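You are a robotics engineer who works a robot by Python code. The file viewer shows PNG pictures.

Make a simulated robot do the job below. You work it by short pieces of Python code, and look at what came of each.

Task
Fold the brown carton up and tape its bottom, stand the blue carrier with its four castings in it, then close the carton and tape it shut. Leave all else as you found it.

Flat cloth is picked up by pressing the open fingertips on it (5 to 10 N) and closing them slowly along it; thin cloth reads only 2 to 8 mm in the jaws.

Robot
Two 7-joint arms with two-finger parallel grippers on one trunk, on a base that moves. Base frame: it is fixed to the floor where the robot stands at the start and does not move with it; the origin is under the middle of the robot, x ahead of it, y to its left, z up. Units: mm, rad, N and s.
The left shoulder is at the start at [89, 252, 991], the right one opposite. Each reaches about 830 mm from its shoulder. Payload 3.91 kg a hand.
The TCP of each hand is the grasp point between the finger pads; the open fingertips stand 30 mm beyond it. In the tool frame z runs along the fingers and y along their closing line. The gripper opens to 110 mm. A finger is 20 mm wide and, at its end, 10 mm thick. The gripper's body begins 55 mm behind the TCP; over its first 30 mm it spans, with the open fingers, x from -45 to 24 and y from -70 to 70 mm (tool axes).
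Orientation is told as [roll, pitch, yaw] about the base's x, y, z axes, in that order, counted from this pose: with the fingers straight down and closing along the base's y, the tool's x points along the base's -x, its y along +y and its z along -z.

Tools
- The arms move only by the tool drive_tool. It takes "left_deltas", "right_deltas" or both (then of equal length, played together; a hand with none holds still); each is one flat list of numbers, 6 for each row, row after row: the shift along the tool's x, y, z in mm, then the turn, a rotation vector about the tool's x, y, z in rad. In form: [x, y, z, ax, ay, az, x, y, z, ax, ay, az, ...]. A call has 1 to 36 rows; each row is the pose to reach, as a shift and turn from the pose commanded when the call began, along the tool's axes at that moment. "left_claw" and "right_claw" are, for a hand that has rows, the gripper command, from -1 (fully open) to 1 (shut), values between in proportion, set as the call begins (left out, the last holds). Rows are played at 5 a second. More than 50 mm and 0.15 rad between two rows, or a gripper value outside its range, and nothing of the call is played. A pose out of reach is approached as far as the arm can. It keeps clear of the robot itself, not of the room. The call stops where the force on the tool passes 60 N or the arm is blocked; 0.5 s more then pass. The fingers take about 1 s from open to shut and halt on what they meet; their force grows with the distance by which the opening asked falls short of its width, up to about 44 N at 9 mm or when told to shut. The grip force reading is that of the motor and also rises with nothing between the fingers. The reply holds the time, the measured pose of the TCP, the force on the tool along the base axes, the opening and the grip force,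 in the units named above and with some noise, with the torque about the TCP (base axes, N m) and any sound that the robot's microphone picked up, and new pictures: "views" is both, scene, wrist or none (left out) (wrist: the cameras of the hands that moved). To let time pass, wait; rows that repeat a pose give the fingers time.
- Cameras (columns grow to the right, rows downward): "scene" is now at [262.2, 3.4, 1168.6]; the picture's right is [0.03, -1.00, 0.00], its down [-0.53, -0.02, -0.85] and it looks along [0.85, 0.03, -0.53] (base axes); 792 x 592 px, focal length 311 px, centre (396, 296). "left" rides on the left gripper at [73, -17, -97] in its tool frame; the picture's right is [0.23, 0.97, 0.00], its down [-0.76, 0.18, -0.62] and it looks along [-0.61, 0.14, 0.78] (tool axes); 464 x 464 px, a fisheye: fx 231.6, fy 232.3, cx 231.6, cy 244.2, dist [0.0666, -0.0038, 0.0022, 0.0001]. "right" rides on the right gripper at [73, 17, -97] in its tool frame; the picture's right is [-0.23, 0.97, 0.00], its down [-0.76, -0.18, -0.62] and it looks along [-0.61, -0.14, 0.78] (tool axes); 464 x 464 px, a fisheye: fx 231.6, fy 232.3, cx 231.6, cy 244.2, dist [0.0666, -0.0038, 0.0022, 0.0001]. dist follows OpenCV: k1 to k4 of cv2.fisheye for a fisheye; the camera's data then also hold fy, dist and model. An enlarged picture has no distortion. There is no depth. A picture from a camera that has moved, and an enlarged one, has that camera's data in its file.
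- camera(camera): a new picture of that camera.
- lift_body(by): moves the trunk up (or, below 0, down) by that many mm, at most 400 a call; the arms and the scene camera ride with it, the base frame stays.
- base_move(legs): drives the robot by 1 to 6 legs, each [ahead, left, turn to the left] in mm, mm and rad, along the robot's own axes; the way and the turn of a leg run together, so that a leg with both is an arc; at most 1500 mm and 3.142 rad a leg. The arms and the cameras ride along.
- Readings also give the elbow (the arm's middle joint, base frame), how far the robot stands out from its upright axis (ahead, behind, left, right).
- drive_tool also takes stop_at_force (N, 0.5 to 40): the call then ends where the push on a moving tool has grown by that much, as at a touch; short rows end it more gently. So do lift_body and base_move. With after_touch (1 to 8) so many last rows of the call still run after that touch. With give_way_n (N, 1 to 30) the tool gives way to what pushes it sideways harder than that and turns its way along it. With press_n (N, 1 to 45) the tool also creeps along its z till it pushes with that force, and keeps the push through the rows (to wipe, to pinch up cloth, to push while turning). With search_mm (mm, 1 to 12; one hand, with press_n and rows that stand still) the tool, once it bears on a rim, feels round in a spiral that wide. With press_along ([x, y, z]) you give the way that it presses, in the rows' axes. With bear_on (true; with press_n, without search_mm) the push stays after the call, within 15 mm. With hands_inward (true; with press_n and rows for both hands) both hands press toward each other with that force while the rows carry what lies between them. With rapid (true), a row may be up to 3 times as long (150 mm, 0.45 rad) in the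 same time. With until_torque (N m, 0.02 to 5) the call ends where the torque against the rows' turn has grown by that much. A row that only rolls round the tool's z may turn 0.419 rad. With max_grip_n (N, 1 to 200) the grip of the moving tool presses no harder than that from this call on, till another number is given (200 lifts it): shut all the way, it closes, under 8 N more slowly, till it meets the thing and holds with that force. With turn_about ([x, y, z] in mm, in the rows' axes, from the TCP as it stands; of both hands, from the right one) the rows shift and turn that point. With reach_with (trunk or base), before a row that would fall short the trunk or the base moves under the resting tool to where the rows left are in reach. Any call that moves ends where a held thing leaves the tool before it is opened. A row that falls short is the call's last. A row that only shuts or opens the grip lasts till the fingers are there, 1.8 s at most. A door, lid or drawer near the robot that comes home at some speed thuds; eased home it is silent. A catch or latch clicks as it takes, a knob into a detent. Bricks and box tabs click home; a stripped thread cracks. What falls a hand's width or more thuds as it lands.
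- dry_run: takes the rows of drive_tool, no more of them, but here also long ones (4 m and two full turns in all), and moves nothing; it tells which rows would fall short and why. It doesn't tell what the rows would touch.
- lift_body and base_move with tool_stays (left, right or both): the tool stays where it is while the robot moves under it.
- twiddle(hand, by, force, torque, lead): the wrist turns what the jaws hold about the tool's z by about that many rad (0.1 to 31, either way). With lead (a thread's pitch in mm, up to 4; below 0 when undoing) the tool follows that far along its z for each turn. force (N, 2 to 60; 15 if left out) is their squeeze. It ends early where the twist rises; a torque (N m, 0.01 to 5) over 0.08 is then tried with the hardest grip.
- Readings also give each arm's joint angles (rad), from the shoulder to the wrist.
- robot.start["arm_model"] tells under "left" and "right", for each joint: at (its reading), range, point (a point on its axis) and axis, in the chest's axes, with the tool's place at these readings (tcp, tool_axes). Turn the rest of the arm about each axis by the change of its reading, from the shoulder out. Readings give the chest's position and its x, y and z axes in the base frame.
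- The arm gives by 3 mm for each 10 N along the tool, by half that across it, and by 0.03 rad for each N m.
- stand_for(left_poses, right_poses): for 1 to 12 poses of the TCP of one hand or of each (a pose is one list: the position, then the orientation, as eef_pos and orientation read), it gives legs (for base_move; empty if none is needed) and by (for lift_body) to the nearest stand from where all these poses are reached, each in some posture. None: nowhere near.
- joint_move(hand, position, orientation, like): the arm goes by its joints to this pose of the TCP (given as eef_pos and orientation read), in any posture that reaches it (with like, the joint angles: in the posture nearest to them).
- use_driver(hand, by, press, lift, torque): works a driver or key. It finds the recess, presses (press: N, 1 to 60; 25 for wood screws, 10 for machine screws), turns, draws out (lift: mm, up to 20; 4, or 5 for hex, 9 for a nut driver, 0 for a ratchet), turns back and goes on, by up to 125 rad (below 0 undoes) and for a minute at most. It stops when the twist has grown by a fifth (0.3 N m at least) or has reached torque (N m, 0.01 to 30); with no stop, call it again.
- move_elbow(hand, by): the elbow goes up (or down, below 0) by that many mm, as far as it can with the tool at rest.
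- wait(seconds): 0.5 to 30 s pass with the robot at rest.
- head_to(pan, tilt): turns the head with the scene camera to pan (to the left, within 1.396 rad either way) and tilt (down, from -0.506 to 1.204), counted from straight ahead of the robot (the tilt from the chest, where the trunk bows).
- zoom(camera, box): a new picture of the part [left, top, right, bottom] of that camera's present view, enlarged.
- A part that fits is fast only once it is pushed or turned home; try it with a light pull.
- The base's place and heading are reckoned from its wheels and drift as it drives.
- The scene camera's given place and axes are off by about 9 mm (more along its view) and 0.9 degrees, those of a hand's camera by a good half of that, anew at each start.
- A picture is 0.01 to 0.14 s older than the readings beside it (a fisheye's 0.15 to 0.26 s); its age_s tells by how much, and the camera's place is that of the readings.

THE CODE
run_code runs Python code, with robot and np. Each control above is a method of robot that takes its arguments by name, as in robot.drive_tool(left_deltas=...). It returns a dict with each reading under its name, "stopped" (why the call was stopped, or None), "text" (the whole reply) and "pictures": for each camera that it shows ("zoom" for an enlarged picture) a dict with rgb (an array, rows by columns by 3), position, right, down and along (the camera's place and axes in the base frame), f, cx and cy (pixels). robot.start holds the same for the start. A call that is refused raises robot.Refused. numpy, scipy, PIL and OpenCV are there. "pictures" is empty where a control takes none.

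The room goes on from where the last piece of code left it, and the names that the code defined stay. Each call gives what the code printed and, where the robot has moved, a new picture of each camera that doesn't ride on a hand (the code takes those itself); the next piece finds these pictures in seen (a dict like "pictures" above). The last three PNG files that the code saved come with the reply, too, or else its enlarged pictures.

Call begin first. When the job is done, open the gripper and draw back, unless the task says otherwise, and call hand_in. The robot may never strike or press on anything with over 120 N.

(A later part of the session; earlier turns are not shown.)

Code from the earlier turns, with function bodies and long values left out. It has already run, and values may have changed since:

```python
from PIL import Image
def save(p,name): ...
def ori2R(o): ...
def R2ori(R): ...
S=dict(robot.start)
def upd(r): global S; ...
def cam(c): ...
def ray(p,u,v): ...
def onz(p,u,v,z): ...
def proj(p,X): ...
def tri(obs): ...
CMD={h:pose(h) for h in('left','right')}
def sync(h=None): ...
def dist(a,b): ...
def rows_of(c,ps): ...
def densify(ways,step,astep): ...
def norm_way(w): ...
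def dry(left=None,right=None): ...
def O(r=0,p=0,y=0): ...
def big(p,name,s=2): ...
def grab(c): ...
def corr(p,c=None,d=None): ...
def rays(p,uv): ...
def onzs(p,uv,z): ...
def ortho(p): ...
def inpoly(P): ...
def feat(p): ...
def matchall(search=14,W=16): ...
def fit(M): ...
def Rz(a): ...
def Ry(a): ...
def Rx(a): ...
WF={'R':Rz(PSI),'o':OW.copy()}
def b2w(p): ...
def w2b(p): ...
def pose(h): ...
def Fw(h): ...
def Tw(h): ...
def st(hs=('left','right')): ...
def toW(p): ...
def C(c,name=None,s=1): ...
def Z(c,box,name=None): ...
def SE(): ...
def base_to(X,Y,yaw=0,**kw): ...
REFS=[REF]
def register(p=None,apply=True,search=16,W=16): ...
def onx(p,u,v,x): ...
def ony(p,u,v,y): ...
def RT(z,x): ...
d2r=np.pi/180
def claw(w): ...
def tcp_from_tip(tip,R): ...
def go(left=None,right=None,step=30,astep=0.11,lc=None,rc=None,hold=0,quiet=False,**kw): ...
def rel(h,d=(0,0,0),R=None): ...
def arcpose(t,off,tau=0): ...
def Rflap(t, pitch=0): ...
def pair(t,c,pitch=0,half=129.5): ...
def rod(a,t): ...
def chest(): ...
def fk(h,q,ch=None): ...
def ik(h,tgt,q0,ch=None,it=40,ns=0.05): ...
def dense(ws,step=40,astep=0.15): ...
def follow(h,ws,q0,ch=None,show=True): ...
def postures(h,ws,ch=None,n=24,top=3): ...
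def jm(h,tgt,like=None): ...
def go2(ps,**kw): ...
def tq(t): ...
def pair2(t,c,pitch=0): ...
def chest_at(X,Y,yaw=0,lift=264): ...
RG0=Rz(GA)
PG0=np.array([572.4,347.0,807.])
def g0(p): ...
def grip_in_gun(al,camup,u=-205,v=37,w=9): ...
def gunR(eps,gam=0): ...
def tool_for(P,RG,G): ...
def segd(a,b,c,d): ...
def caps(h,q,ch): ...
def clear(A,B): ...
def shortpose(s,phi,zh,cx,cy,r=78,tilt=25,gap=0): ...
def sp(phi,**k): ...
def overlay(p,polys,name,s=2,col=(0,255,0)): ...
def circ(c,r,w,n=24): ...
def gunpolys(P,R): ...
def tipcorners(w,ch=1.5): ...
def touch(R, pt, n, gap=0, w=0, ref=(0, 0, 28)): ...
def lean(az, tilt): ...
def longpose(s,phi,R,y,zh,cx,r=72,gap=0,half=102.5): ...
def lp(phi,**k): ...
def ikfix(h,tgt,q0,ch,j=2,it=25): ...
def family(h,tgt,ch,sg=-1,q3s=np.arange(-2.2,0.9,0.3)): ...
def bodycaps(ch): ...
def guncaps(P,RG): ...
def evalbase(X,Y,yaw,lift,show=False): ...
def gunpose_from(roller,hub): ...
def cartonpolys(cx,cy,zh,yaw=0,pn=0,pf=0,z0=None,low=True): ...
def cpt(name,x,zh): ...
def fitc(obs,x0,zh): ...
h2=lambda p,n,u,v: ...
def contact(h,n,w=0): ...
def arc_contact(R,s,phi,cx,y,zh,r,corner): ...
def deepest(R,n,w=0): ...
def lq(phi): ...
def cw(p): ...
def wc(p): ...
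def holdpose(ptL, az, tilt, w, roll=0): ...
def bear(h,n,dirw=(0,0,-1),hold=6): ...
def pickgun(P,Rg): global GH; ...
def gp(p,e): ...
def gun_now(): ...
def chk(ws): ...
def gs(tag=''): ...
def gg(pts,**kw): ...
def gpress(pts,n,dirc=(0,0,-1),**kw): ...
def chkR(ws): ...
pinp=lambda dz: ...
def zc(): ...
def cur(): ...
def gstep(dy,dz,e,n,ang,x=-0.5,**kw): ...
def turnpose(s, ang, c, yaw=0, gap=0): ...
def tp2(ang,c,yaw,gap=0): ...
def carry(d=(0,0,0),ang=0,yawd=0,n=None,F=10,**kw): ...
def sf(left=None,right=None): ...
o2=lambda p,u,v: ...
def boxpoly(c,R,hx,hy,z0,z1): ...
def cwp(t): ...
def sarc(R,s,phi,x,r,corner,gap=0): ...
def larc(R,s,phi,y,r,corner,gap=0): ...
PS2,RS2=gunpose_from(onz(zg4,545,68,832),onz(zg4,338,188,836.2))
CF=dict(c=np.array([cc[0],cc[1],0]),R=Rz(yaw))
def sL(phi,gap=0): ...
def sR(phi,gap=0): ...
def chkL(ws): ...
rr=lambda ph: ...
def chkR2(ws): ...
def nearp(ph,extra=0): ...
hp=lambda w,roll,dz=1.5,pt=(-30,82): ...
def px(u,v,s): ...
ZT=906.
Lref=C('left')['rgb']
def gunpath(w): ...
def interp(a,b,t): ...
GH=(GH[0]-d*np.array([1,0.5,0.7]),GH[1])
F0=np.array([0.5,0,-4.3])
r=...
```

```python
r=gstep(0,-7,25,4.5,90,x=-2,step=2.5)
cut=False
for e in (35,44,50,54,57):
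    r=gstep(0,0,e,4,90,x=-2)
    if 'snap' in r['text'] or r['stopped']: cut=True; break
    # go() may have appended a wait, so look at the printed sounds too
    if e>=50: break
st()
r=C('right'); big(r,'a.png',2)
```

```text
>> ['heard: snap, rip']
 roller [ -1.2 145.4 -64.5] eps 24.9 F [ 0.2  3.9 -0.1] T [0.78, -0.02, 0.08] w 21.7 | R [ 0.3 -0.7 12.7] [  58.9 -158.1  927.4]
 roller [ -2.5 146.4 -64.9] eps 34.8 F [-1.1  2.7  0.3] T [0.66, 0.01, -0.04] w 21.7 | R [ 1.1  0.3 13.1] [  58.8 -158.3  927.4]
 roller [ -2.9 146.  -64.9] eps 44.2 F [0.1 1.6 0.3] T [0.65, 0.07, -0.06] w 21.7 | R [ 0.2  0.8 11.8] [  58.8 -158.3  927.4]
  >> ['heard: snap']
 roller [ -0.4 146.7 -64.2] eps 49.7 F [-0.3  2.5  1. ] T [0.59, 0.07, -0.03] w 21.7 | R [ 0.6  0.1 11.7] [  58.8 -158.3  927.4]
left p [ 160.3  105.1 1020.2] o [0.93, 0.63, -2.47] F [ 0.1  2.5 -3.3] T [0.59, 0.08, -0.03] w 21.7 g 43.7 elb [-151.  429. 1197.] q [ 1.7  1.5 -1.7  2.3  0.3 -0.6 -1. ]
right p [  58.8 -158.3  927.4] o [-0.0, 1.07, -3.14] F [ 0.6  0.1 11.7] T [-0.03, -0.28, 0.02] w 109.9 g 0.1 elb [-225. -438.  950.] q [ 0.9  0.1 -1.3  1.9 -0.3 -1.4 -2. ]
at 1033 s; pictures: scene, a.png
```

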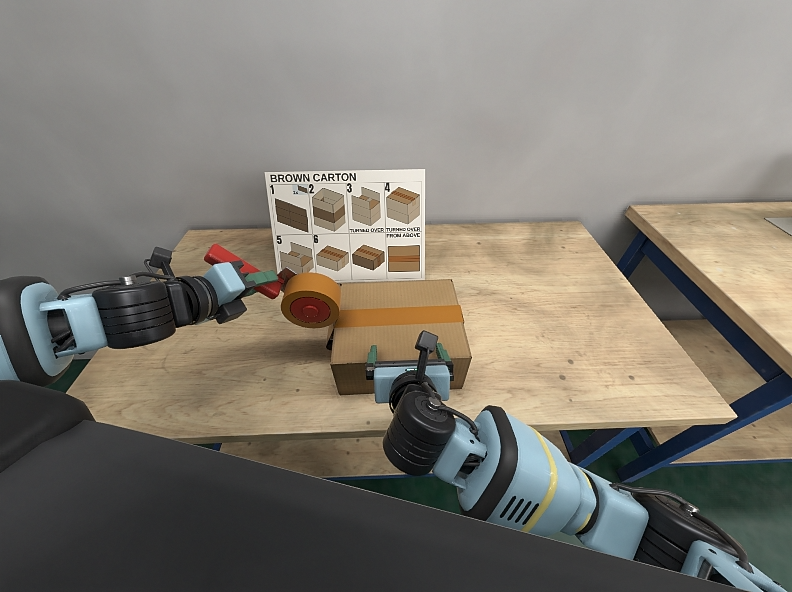

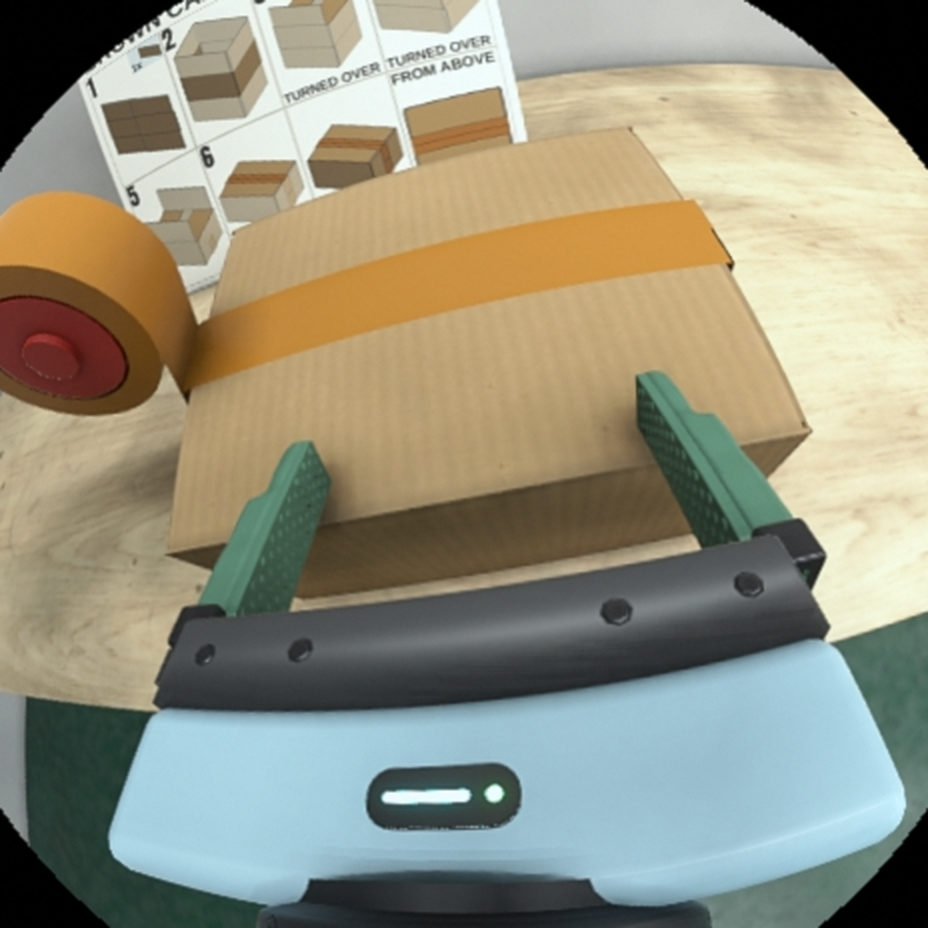

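```python
y,z,e=cur()
gg([(-2,y+8,z,e)],step=2)
gg([(-2,y+30,z+3,e)],step=4)
gg([(-2,y+70,z+30,e)],step=8)
st()
l=C('left','a.png',2); s=C('scene'); z=Z('scene',[270,270,390,400],'b.png')
```

```text
roller [ -3.7 152.3 -63.6] eps 49.1 F [-0.4  0.2  0.6] T [0.3, 0.03, -0.02] w 21.7 | R [ 0.1  0.3 12.3] [  58.8 -158.3  928.3]
 roller [ -3.8 175.7 -58.7] eps 49.1 F [ 0.8  0.2 -0.8] T [0.3, 0.07, -0.05] w 21.7 | R [ 0.1 -0.  13.4] [  58.9 -158.3  928.3]
 roller [ -3.1 215.  -33.4] eps 49.1 F [-0.  -0.2 -0.6] T [0.28, 0.04, 0.0] w 21.7 | R [ 0.   0.2 13.5] [  59.  -158.2  928.3]
left p [ 158.5  175.1 1050.1] o [0.93, 0.61, -2.47] F [ 0.5 -0.2 -4.9] T [0.27, 0.04, 0.0] w 21.7 g 43.5 elb [-217.  447. 1214.] q [ 1.6  1.7 -1.6  2.2  0.7 -0.4 -1.4]
right p [  59.  -158.2  928.3] o [-0.0, 1.07, -3.14] F [ 0.   0.2 13.5] T [-0.02, -0.26, -0.01] w 109.9 g 0.1 elb [-225. -438.  950.] q [ 0.9  0.1 -1.3  1.9 -0.3 -1.4 -2. ]
at 1039 s; pictures: scene, a.png, b.png
```

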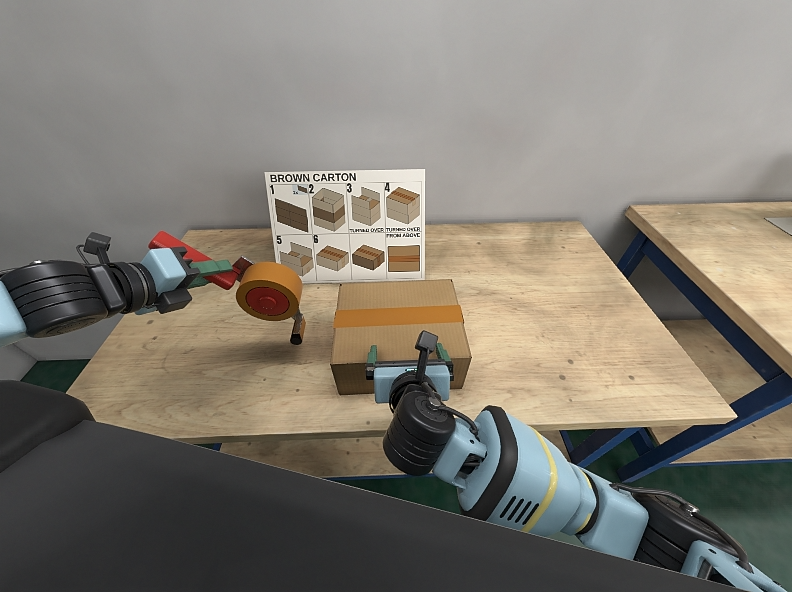

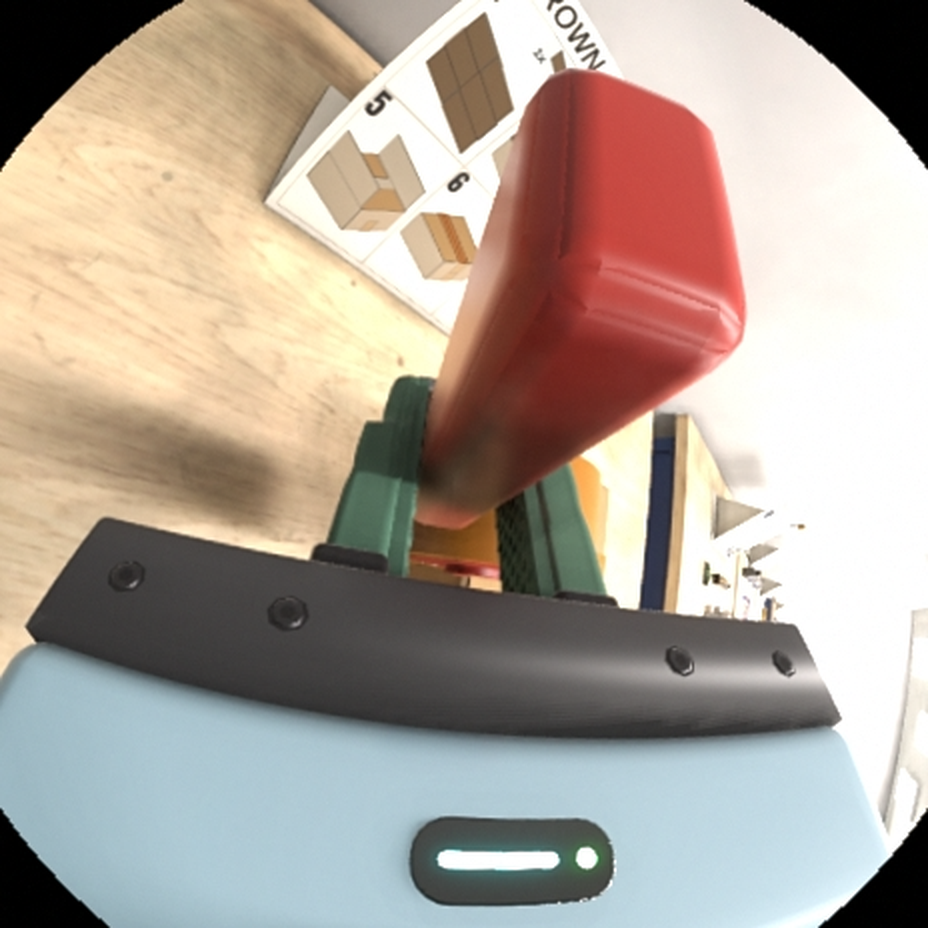

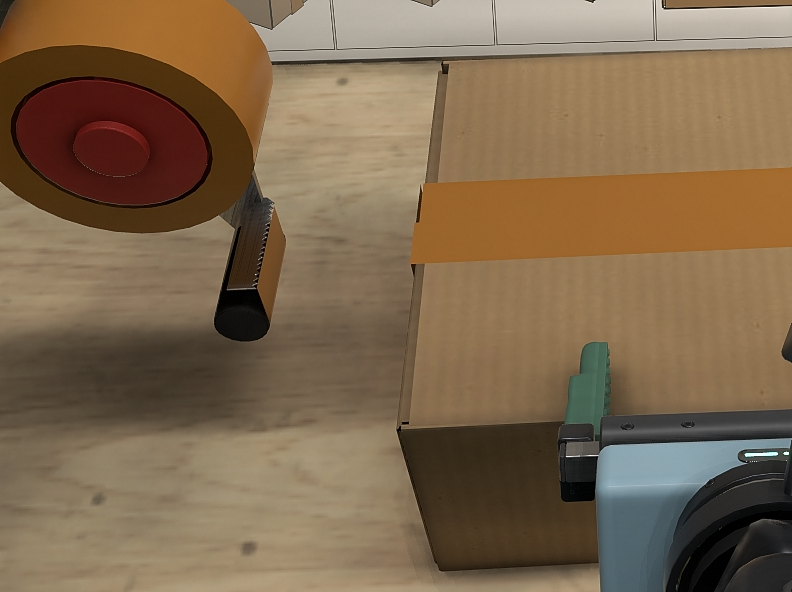

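```python
gg([(-2,290,10,49)],step=12,astep=0.06)
go(right=rel('right',[0,0,12]),step=3,hold=2)
go(right=rel('right',[-20,0,40]),step=10,hold=2)
r=C('right','a.png',2)
vR=(np.array([150,-420,915.]),lean(80,45))
wv=[(np.array([40,-330,990.]),lean(30,55)),vR]
chkR(wv); dry(right=wv)
```

```text
roller [ -2.4 290.2  11.7] eps 48.6 F [-0.9  0.5  0.1] T [0.32, 0.05, 0.0] w 21.7 | R [ 0.4  0.1 13.1] [  59.  -158.2  928.3]
  off right 5.5 0.018
right p [  56.2 -158.4  934. ] o [0.0, 1.05, -3.14] F [ 0.4  0.9 -0.6] T [0.02, 0.03, 0.02] w 109.9 g 0.3 elb [-225. -436.  954.] q [ 1.   0.1 -1.3  1.9 -0.3 -1.5 -2. ]
right p [  37.4 -160.5  975.4] o [0.0, 1.05, -3.14] F [-0.4  0.8 -0.3] T [0.02, 0.03, 0.0] w 109.9 g 0.1 elb [-216. -436.  962.] q [ 1.   0.1 -1.3  2.  -0.2 -1.6 -2.1]
[ 1.6  0.9 -1.7  2.2  0.5 -0.7 -2.2] 0 (237, 'wr', 'up')
[ 1.6  0.5 -1.7  0.9 -0.8  1.1 -1.5] 0 (364, 'up', 'up')
every row is in reach
at 1046 s; pictures: scene, a.png
```

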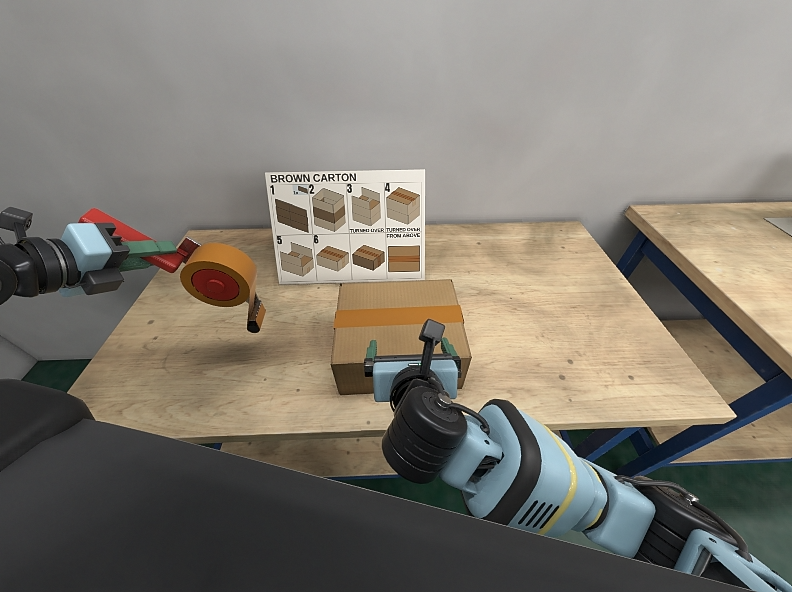

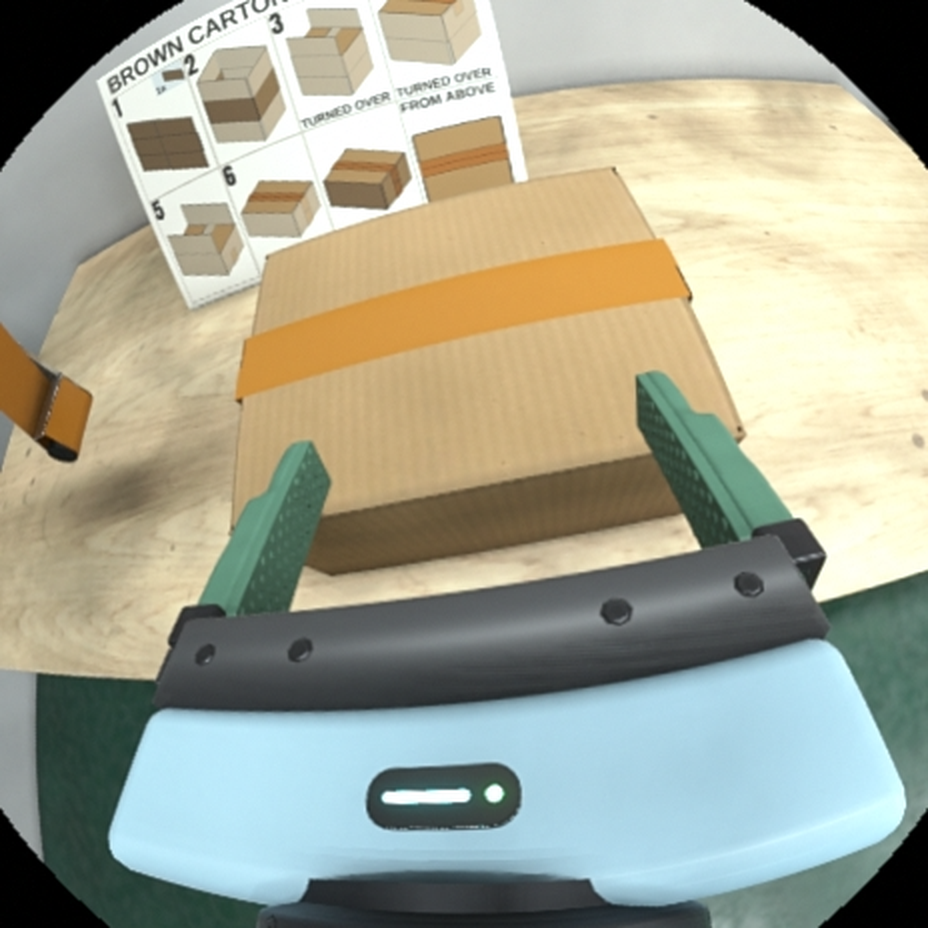

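```python
wv=[(np.array([30,-340,985.]),lean(20,58)),(np.array([90,-440,900.]),lean(50,60))]
chkR(wv); dry(right=wv)
go(right=wv,step=20,astep=0.08,hold=3)
r=C('right','a.png',2)
uv=proj(r,np.array([cw([0,-131,ZT-60])]))[0]; print(uv)
z=Z('right',[max(0,uv[0]-80),max(0,uv[1]-80),uv[0]+80,uv[1]+80]); big(z,'b.png',2)
```

```text
[ 1.4  0.9 -1.5  2.3  0.3 -0.9 -2. ] 0 (237, 'wr', 'up')
[ 1.7  0.9 -2.   1.5 -0.2  0.4 -1.8] 0 (364, 'up', 'up')
every row is in reach
right p [  89.  -437.9  899. ] o [-0.0, 1.05, -2.27] F [ 0.4 -0.6 -0.7] T [-0.01, 0.0, 0.03] w 109.9 g 0.0 elb [-206. -626. 1227.] q [ 2.   0.7 -2.6  1.6  0.9  0.5 -2.6]
[195.2 125.2]
at 1051 s; pictures: scene, a.png, b.png
```

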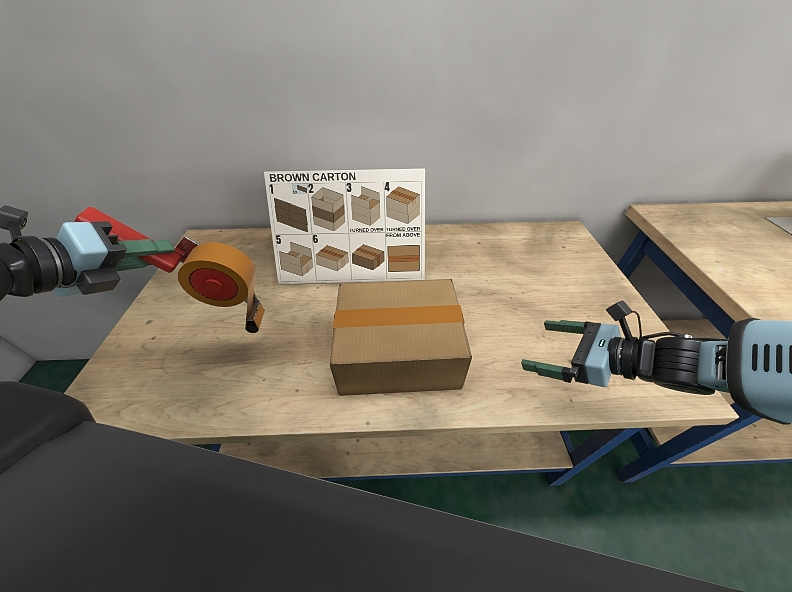

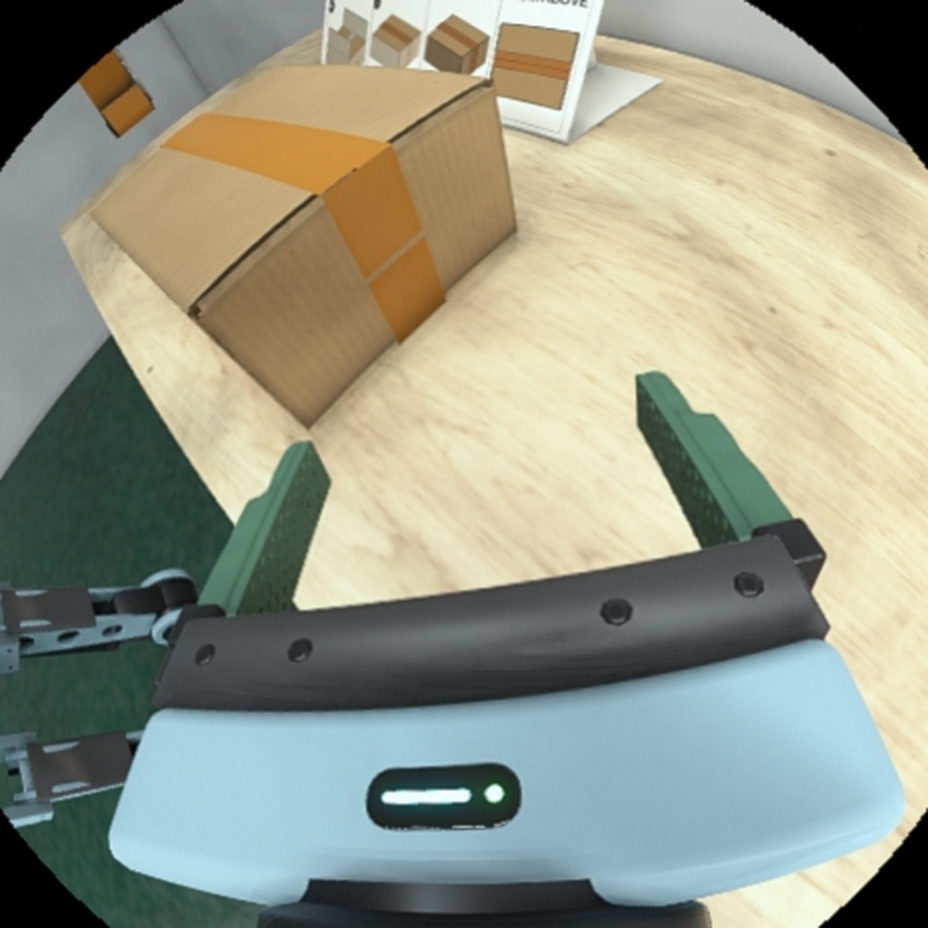

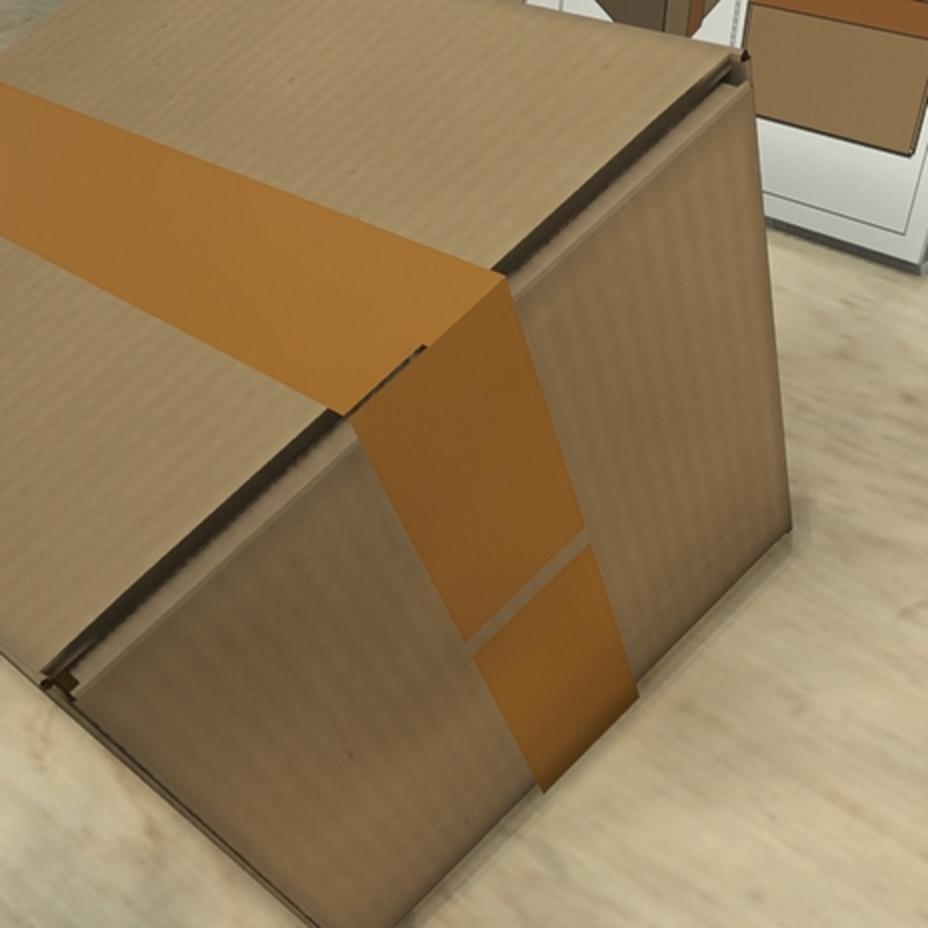

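```python
wv=[(np.array([30,-470,990.]),lean(20,58)),(np.array([-90,-500,1030.]),lean(-5,55))]
chkR2(wv); dry(right=wv)
c0=CMD['left']; flat=(np.array([150,260,940.]),tool_for(PS2,RS2,GH)[1]); print(c0[0])
wl=[(np.array([175,215,1090.]),interp(c0,flat,0.25)[1]),(np.array([170,220,1030.]),interp(c0,flat,0.6)[1]),(np.array([150,250,980.]),flat[1])]
gunpath(wl); chk(wl); dry(left=wl)
```

```text
[ 2.   1.2 -2.1  2.1  0.4 -0.4 -2. ] 0 (364, 'up', 'up') (232, 'fore', 'chest')
[ 1.4  1.5 -1.4  2.5  0.3 -1.  -1.8] 66 (364, 'up', 'up') (176, 'fore', 'chest')
right hand would fall short: row 2 (row 2: joint 4 at its end (1 is at the shoulder); short by 31.0 mm and 0.105 rad; the last pose is in reach with the trunk moved by -300.0 mm; with reach_with the robot looks for a place from which the rows are in reach)
[ 157.5  250.4 1093.3]
0 [ 157.5  250.4 1093.3] [166.3 142.9 916. ] [136.7 112.2 904.1] [ 190.5  316.4 1169.4]
3 [ 168.   229.2 1091.3] [189.2  84.  944.5] [148.5  66.3 936.5] [ 217.7  312.2 1154.3]
5 [ 175.  215. 1090.] [211.3  51.8 967. ] [145.8  31.8 962.3] [ 240.6  304.2 1142.9]
6 [ 174.2  215.8 1080. ] [221.3  45.3 971.5] [138.8  24.2 969.1] [ 250.3  306.5 1126.9]
9 [ 171.7  218.3 1050. ] [258.1  41.5 984.1] [117.   19.  989.1] [ 282.8  308.2 1107.6]
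11 [ 170.  220. 1030.] [285.2  52.4 988.7] [103.2  30.3 988.5] [ 304.7  304.6 1090.3]
12 [ 167.1  224.3 1022.9] [296.3  64.9 991.7] [ 95.   43.5 987.7] [ 312.7  304.1 1081.7]
15 [ 158.6  237.1 1001.4] [325.9 114.8 991. ] [ 74.1  96.8 973.6] [ 333.4  295.5 1046.1]
18 [150. 250. 980.] [344.4 177.7 973. ] [ 60.3 165.7 949. ] [ 356.4  311.7 1002. ]
[ 1.6  1.7 -1.4  2.2  0.8 -0.5 -0.9] 0 (364, 'up', 'up') (263, 'fore', 'chest')
[ 1.4  1.7 -1.4  2.2  0.6 -0.7  0.1] 0 (364, 'up', 'up') (256, 'fore', 'chest')
[ 1.3  1.7 -1.3  2.1  0.9 -0.7  0.9] 0 (364, 'up', 'up') (257, 'fore', 'chest')
every row is in reach
at 1051 s; pictures: scene
```

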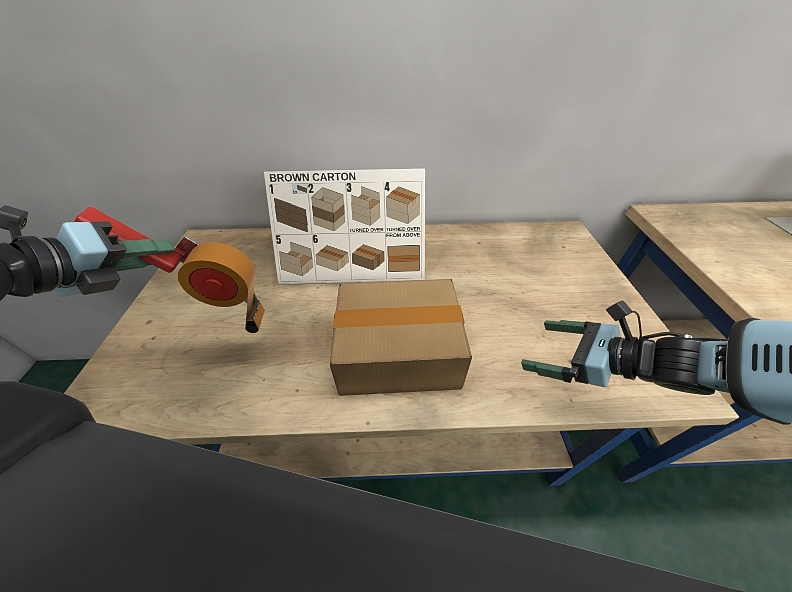

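```python
wv=[(np.array([50,-500,990.]),lean(20,58)),(np.array([20,-610,1100.]),lean(-5,60))]
chkR2(wv); r=dry(right=wv)
if 'every row' in r['text']:
    go(right=wv,step=20,astep=0.08,hold=2)
for t in wl:
    r=go(left=t,step=15,astep=0.06,hold=1)
    if r['stopped']: break
Image.fromarray(np.hstack([Lref,C('left')['rgb']])).save('c.png')
Tg=tool_for(PG0,RG0,GH); print(Tg[0])
ps=[[float(x) for x in list(w2b(t[0]))+list(R2ori(WF['R']@t[1]))] for t in (Tg,(Tg[0]+[0,0,100],Tg[1]))]
print(robot.stand_for(left_poses=ps)['text'])
```

```text
[ 2.1  1.1 -2.3  2.   0.3 -0.3 -1.8] 0 (364, 'up', 'up') (256, 'fore', 'chest')
[ 1.7  1.4 -1.5  2.1  0.8 -0.7 -2.3] 0 (364, 'up', 'up') (253, 'fore', 'chest')
every row is in reach
right p [  20.4 -609.8 1101.2] o [-0.0, 1.04, 3.06] F [-0.5  0.3 -0.2] T [0.03, 0.01, 0.01] w 109.9 g 0.0 elb [-435. -697. 1213.] q [ 2.   1.4 -1.7  2.1  0.8 -0.7 -2.2]
left p [ 175.2  215.3 1090.3] o [1.03, 0.16, -1.99] F [ 0.3 -0.8 -3.5] T [0.33, 0.19, 0.01] w 21.7 g 43.8 elb [-229.  450. 1220.] q [ 1.7  1.7 -1.5  2.2  0.8 -0.6 -0.9]
left p [ 169.8  221.  1029.4] o [0.82, -0.45, -1.35] F [ 1.  -0.  -4.6] T [0.23, 0.31, 0.01] w 21.7 g 44.2 elb [-205.  447. 1212.] q [ 1.7  1.7 -1.7  2.2  0.6 -0.7  0.1]
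left p [150.3 248.1 978.2] o [-0.01, -0.7, -0.18] F [-0.3 -0.1 -4.5] T [-0.04, 0.37, -0.01] w 21.7 g 43.9 elb [-211.  446. 1210.] q [ 1.7  1.7 -1.7  2.1  0.9 -0.7  0.8]
[365.  350.3 814. ]
legs: [[75.0, 0.0, 0.0]]
by: -100.0
at 1065 s; pictures: scene, c.png
```

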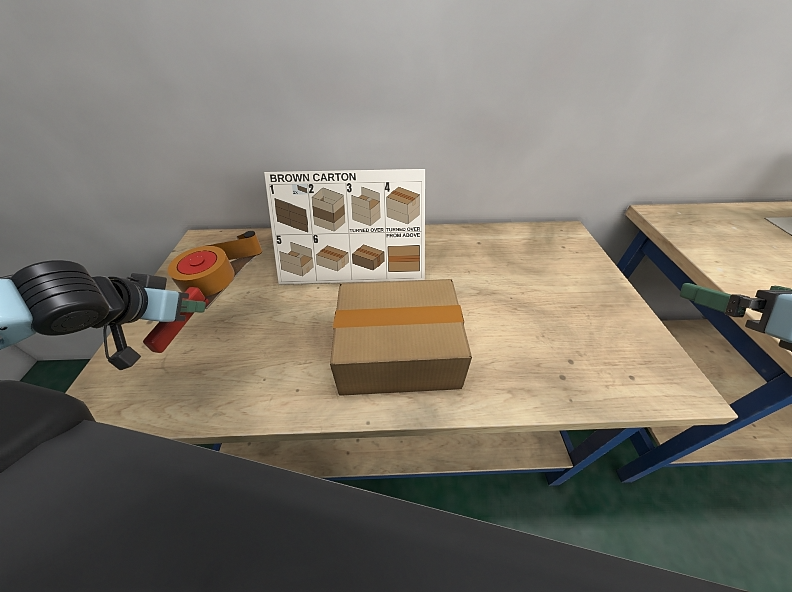

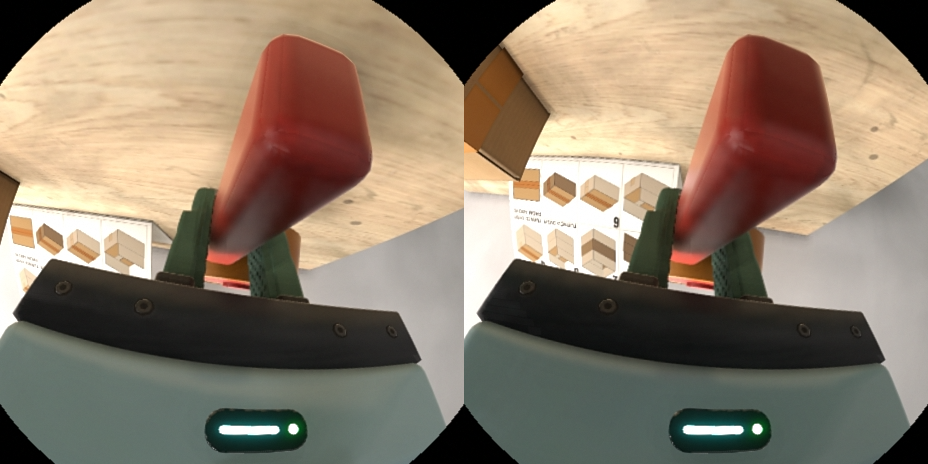

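```python
c=CMD['left']; go(left=(c[0]+[0,0,-20],Rz(-22*d2r)@c[1]),step=10,astep=0.05,hold=4)
l=C('left','a.png',2)
uv=proj(l,np.array([cw([0,131,ZT-60])]))[0]; print(uv)
z=Z('left',[max(0,uv[0]-75),max(0,uv[1]-75),uv[0]+75,uv[1]+75]); big(z,'b.png',2)
```

```text
left p [149.7 249.4 960.2] o [-0.01, -0.7, -0.56] F [ 0.4  0.2 -4.7] T [0.1, 0.39, -0.01] w 21.7 g 43.8 elb [-216.  445. 1209.] q [ 1.6  1.7 -1.7  2.   1.5 -0.5  0. ]
[ 74.3 152.7]
at 1068 s; pictures: scene, a.png, b.png
```

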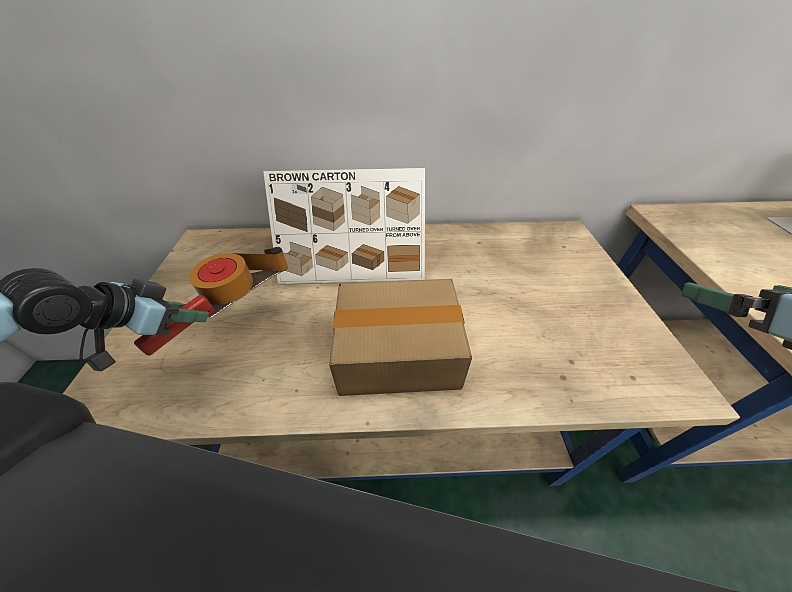

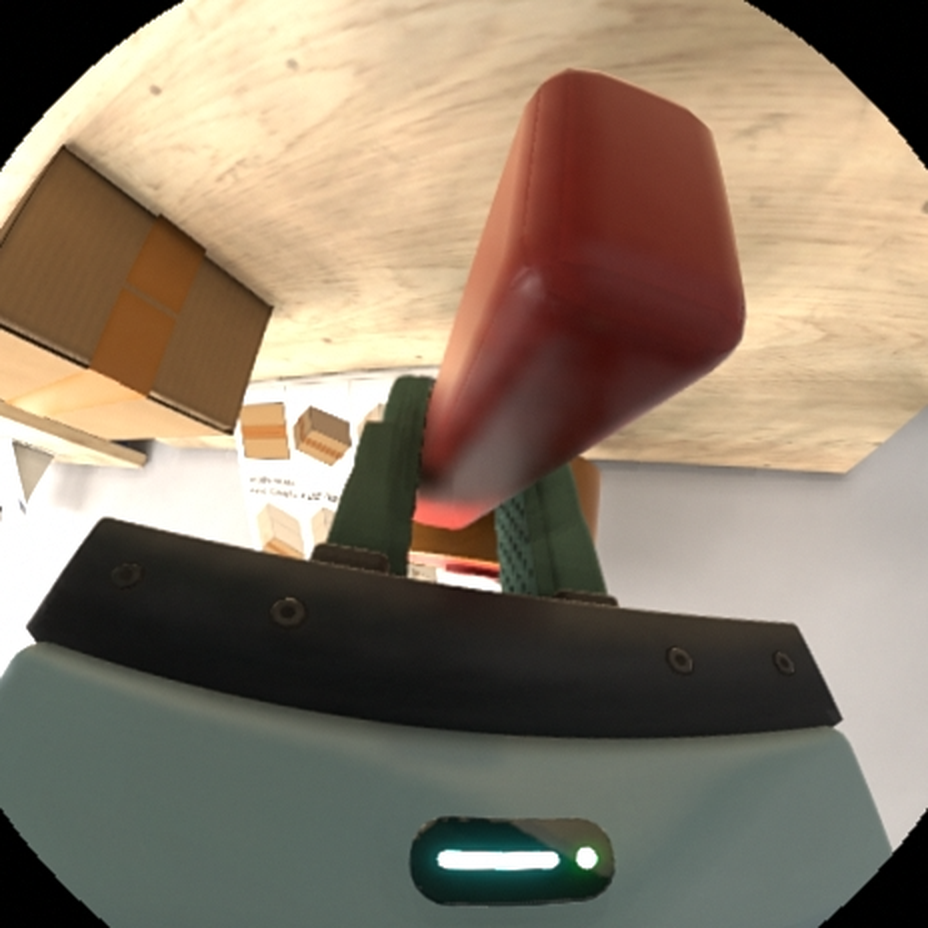

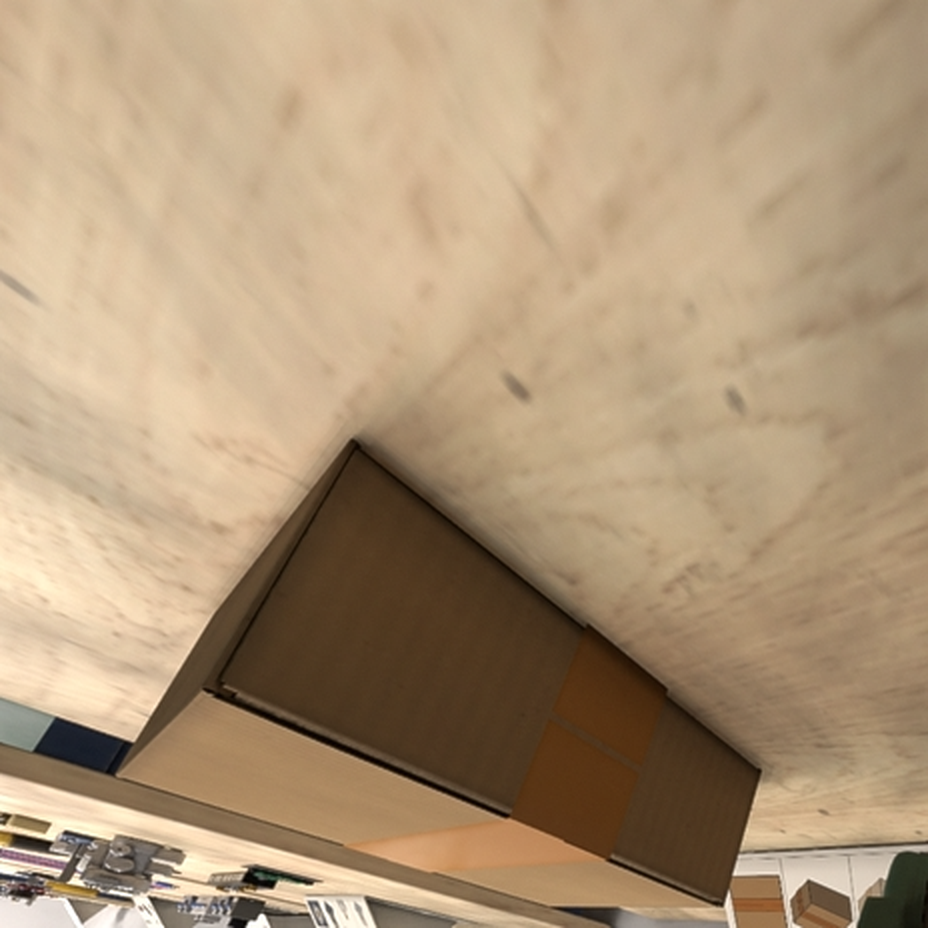

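```python
z=Z('left',[35,95,115,205]); big(z,'b.png',2)
go(left=(np.array([150,260,1010.]),flat[1]),step=12,astep=0.05,hold=1)
base_to(-370,30,0); st()
upd(robot.head_to(pan=0.15,tilt=0.7))
s=C('scene','a.png',2); register(s,search=20)
print(S.get('trunk travel'))
```

```text
left p [ 149.5  261.  1010.1] o [-0.01, -0.7, -0.18] F [ 0.   0.1 -4. ] T [0.0, 0.41, 0.01] w 21.7 g 44.3 elb [-223.  451. 1214.] q [ 1.7  1.7 -1.6  2.1  1.1 -0.8  0.7]
base [-374.7   29.1    0. ] -0.003 None
left p [  55.7  527.5 1010.4] o [-0.01, -0.69, 0.08] F [-0.2  0.1 -4.3] T [-0.14, 0.38, -0.02] w 21.7 g 43.8 elb [-352.  613. 1214.] q [ 1.7  1.7 -1.6  2.1  1.1 -0.8  0.7]
right p [ 155.1 -346.8 1100. ] o [-0.0, 1.04, -2.97] F [-0.1 -0.2 -0.6] T [-0.01, -0.01, -0.04] w 109.9 g 0.0 elb [-261. -549. 1215.] q [ 2.   1.4 -1.7  2.1  0.8 -0.7 -2.2]
register n 481 shift [-0.6  1.4] mrad 4.1 res 0.37
None
at 1074 s; pictures: scene, b.png, a.png
```

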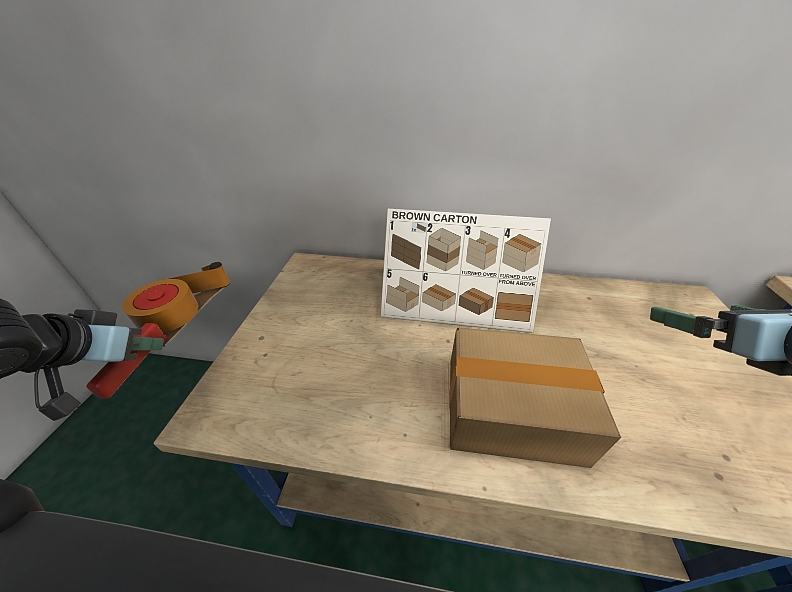

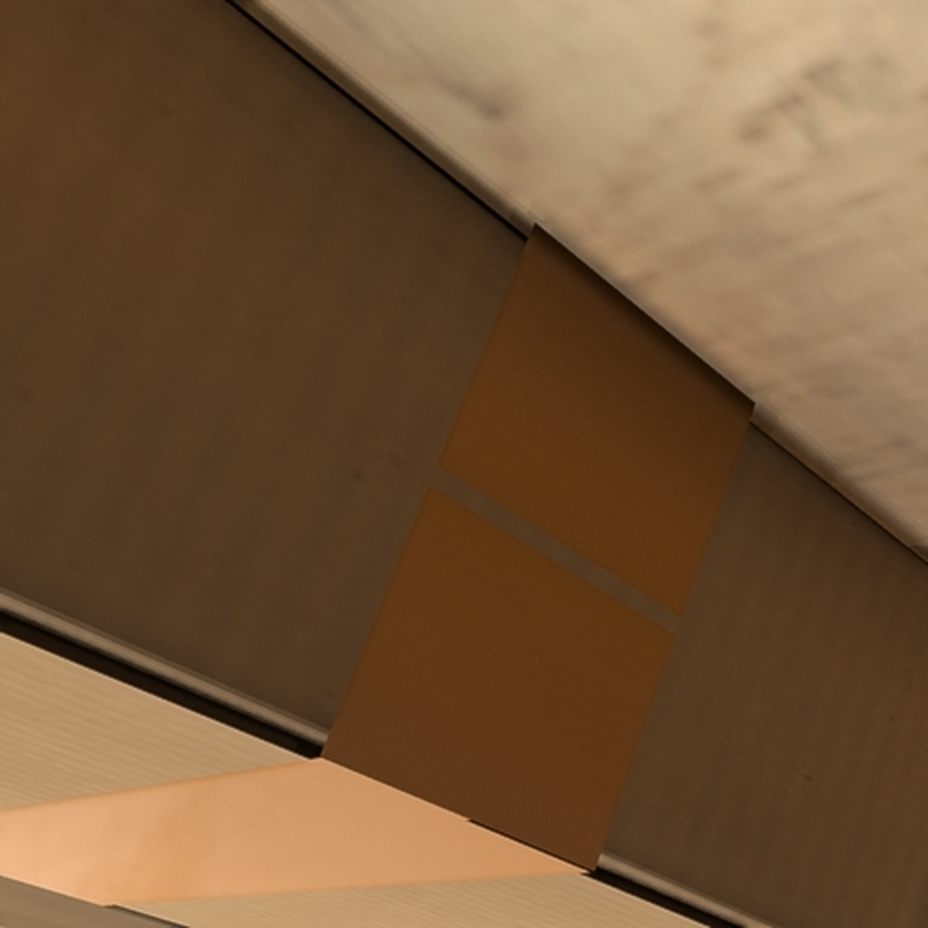

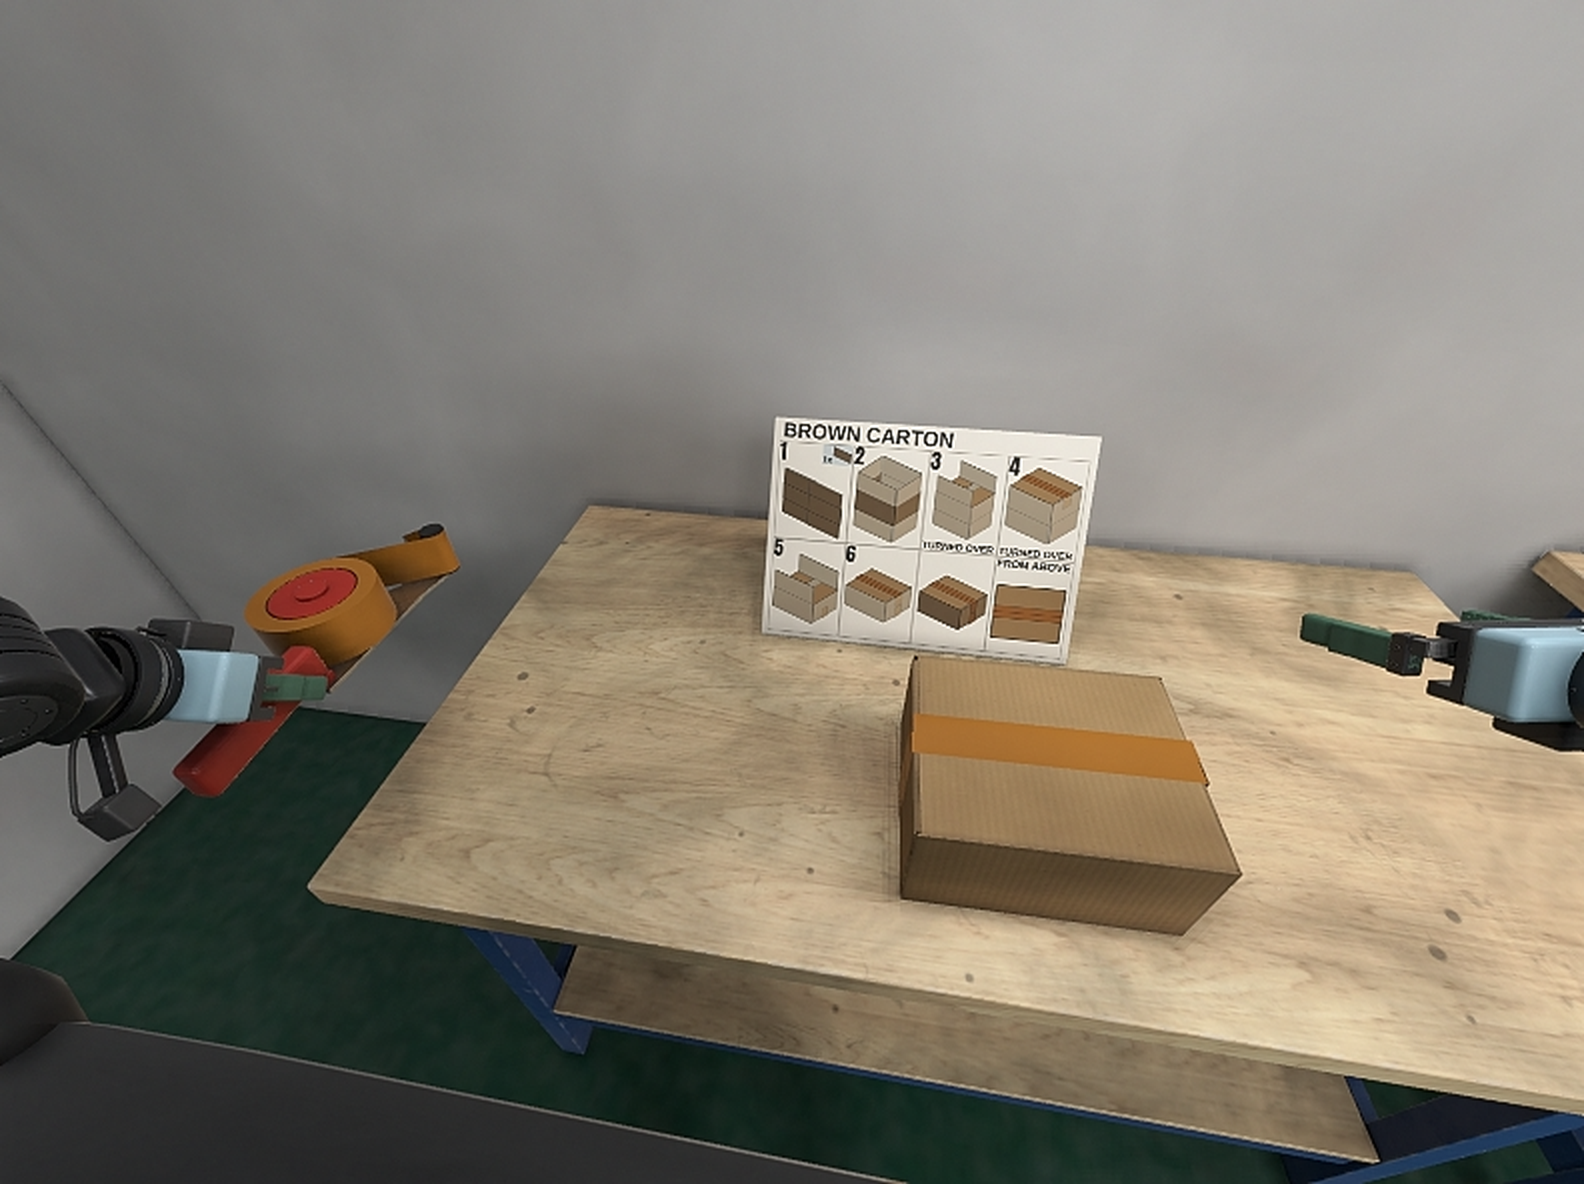

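```python
overlay(REFS[0],gunpolys(PG0,RG0),'a.png',2)
go(left=(np.array([170,400,1010.]),Tg[1]),step=20,astep=0.06,hold=1)
r=upd(robot.lift_body(by=-120)); upd(robot.wait(seconds=0.5)); sync(); st(); print(r['stopped'])
wl=[(Tg[0]+[0,0,70],Tg[1]),(Tg[0]+[0,0,12],Tg[1]),Tg]
chk(wl); dry(left=wl)
```

```text
left p [ 168.2  399.5 1010.3] o [0.0, -0.7, 0.16] F [ 0.6 -0.  -4.5] T [-0.16, 0.37, -0.02] w 21.7 g 44.2 elb [-188.  580. 1192.] q [ 1.7  1.2 -1.6  2.   0.8 -1.1  1.1]
left p [169.  400.2 889.6] o [-0.0, -0.7, 0.15] F [ 0.1 -0.4 -4.7] T [-0.12, 0.33, -0.02] w 21.7 g 44.3 elb [-181.  581.  986.] q [ 1.3  1.2 -0.7  2.1  0.8 -1.3  1. ]
right p [ 154.6 -347.8  980.8] o [0.0, 1.04, -2.97] F [ 0.4 -0.6  0.6] T [0.02, 0.02, -0.04] w 109.9 g 0.1 elb [-257. -556. 1073.] q [ 1.4  1.5 -0.9  2.3  0.8 -0.7 -2.3]
None
[ 1.7  0.6 -1.   1.3  0.7 -1.2  0.7] 0 (364, 'up', 'up') (245, 'fore', 'chest')
[ 1.6  0.6 -1.   1.3  0.7 -1.1  0.7] 0 (364, 'up', 'up') (255, 'fore', 'chest')
[ 1.6  0.6 -1.   1.2  0.7 -1.1  0.8] 0 (364, 'up', 'up') (254, 'fore', 'chest')
every row is in reach
at 1079 s; pictures: scene, a.png
```

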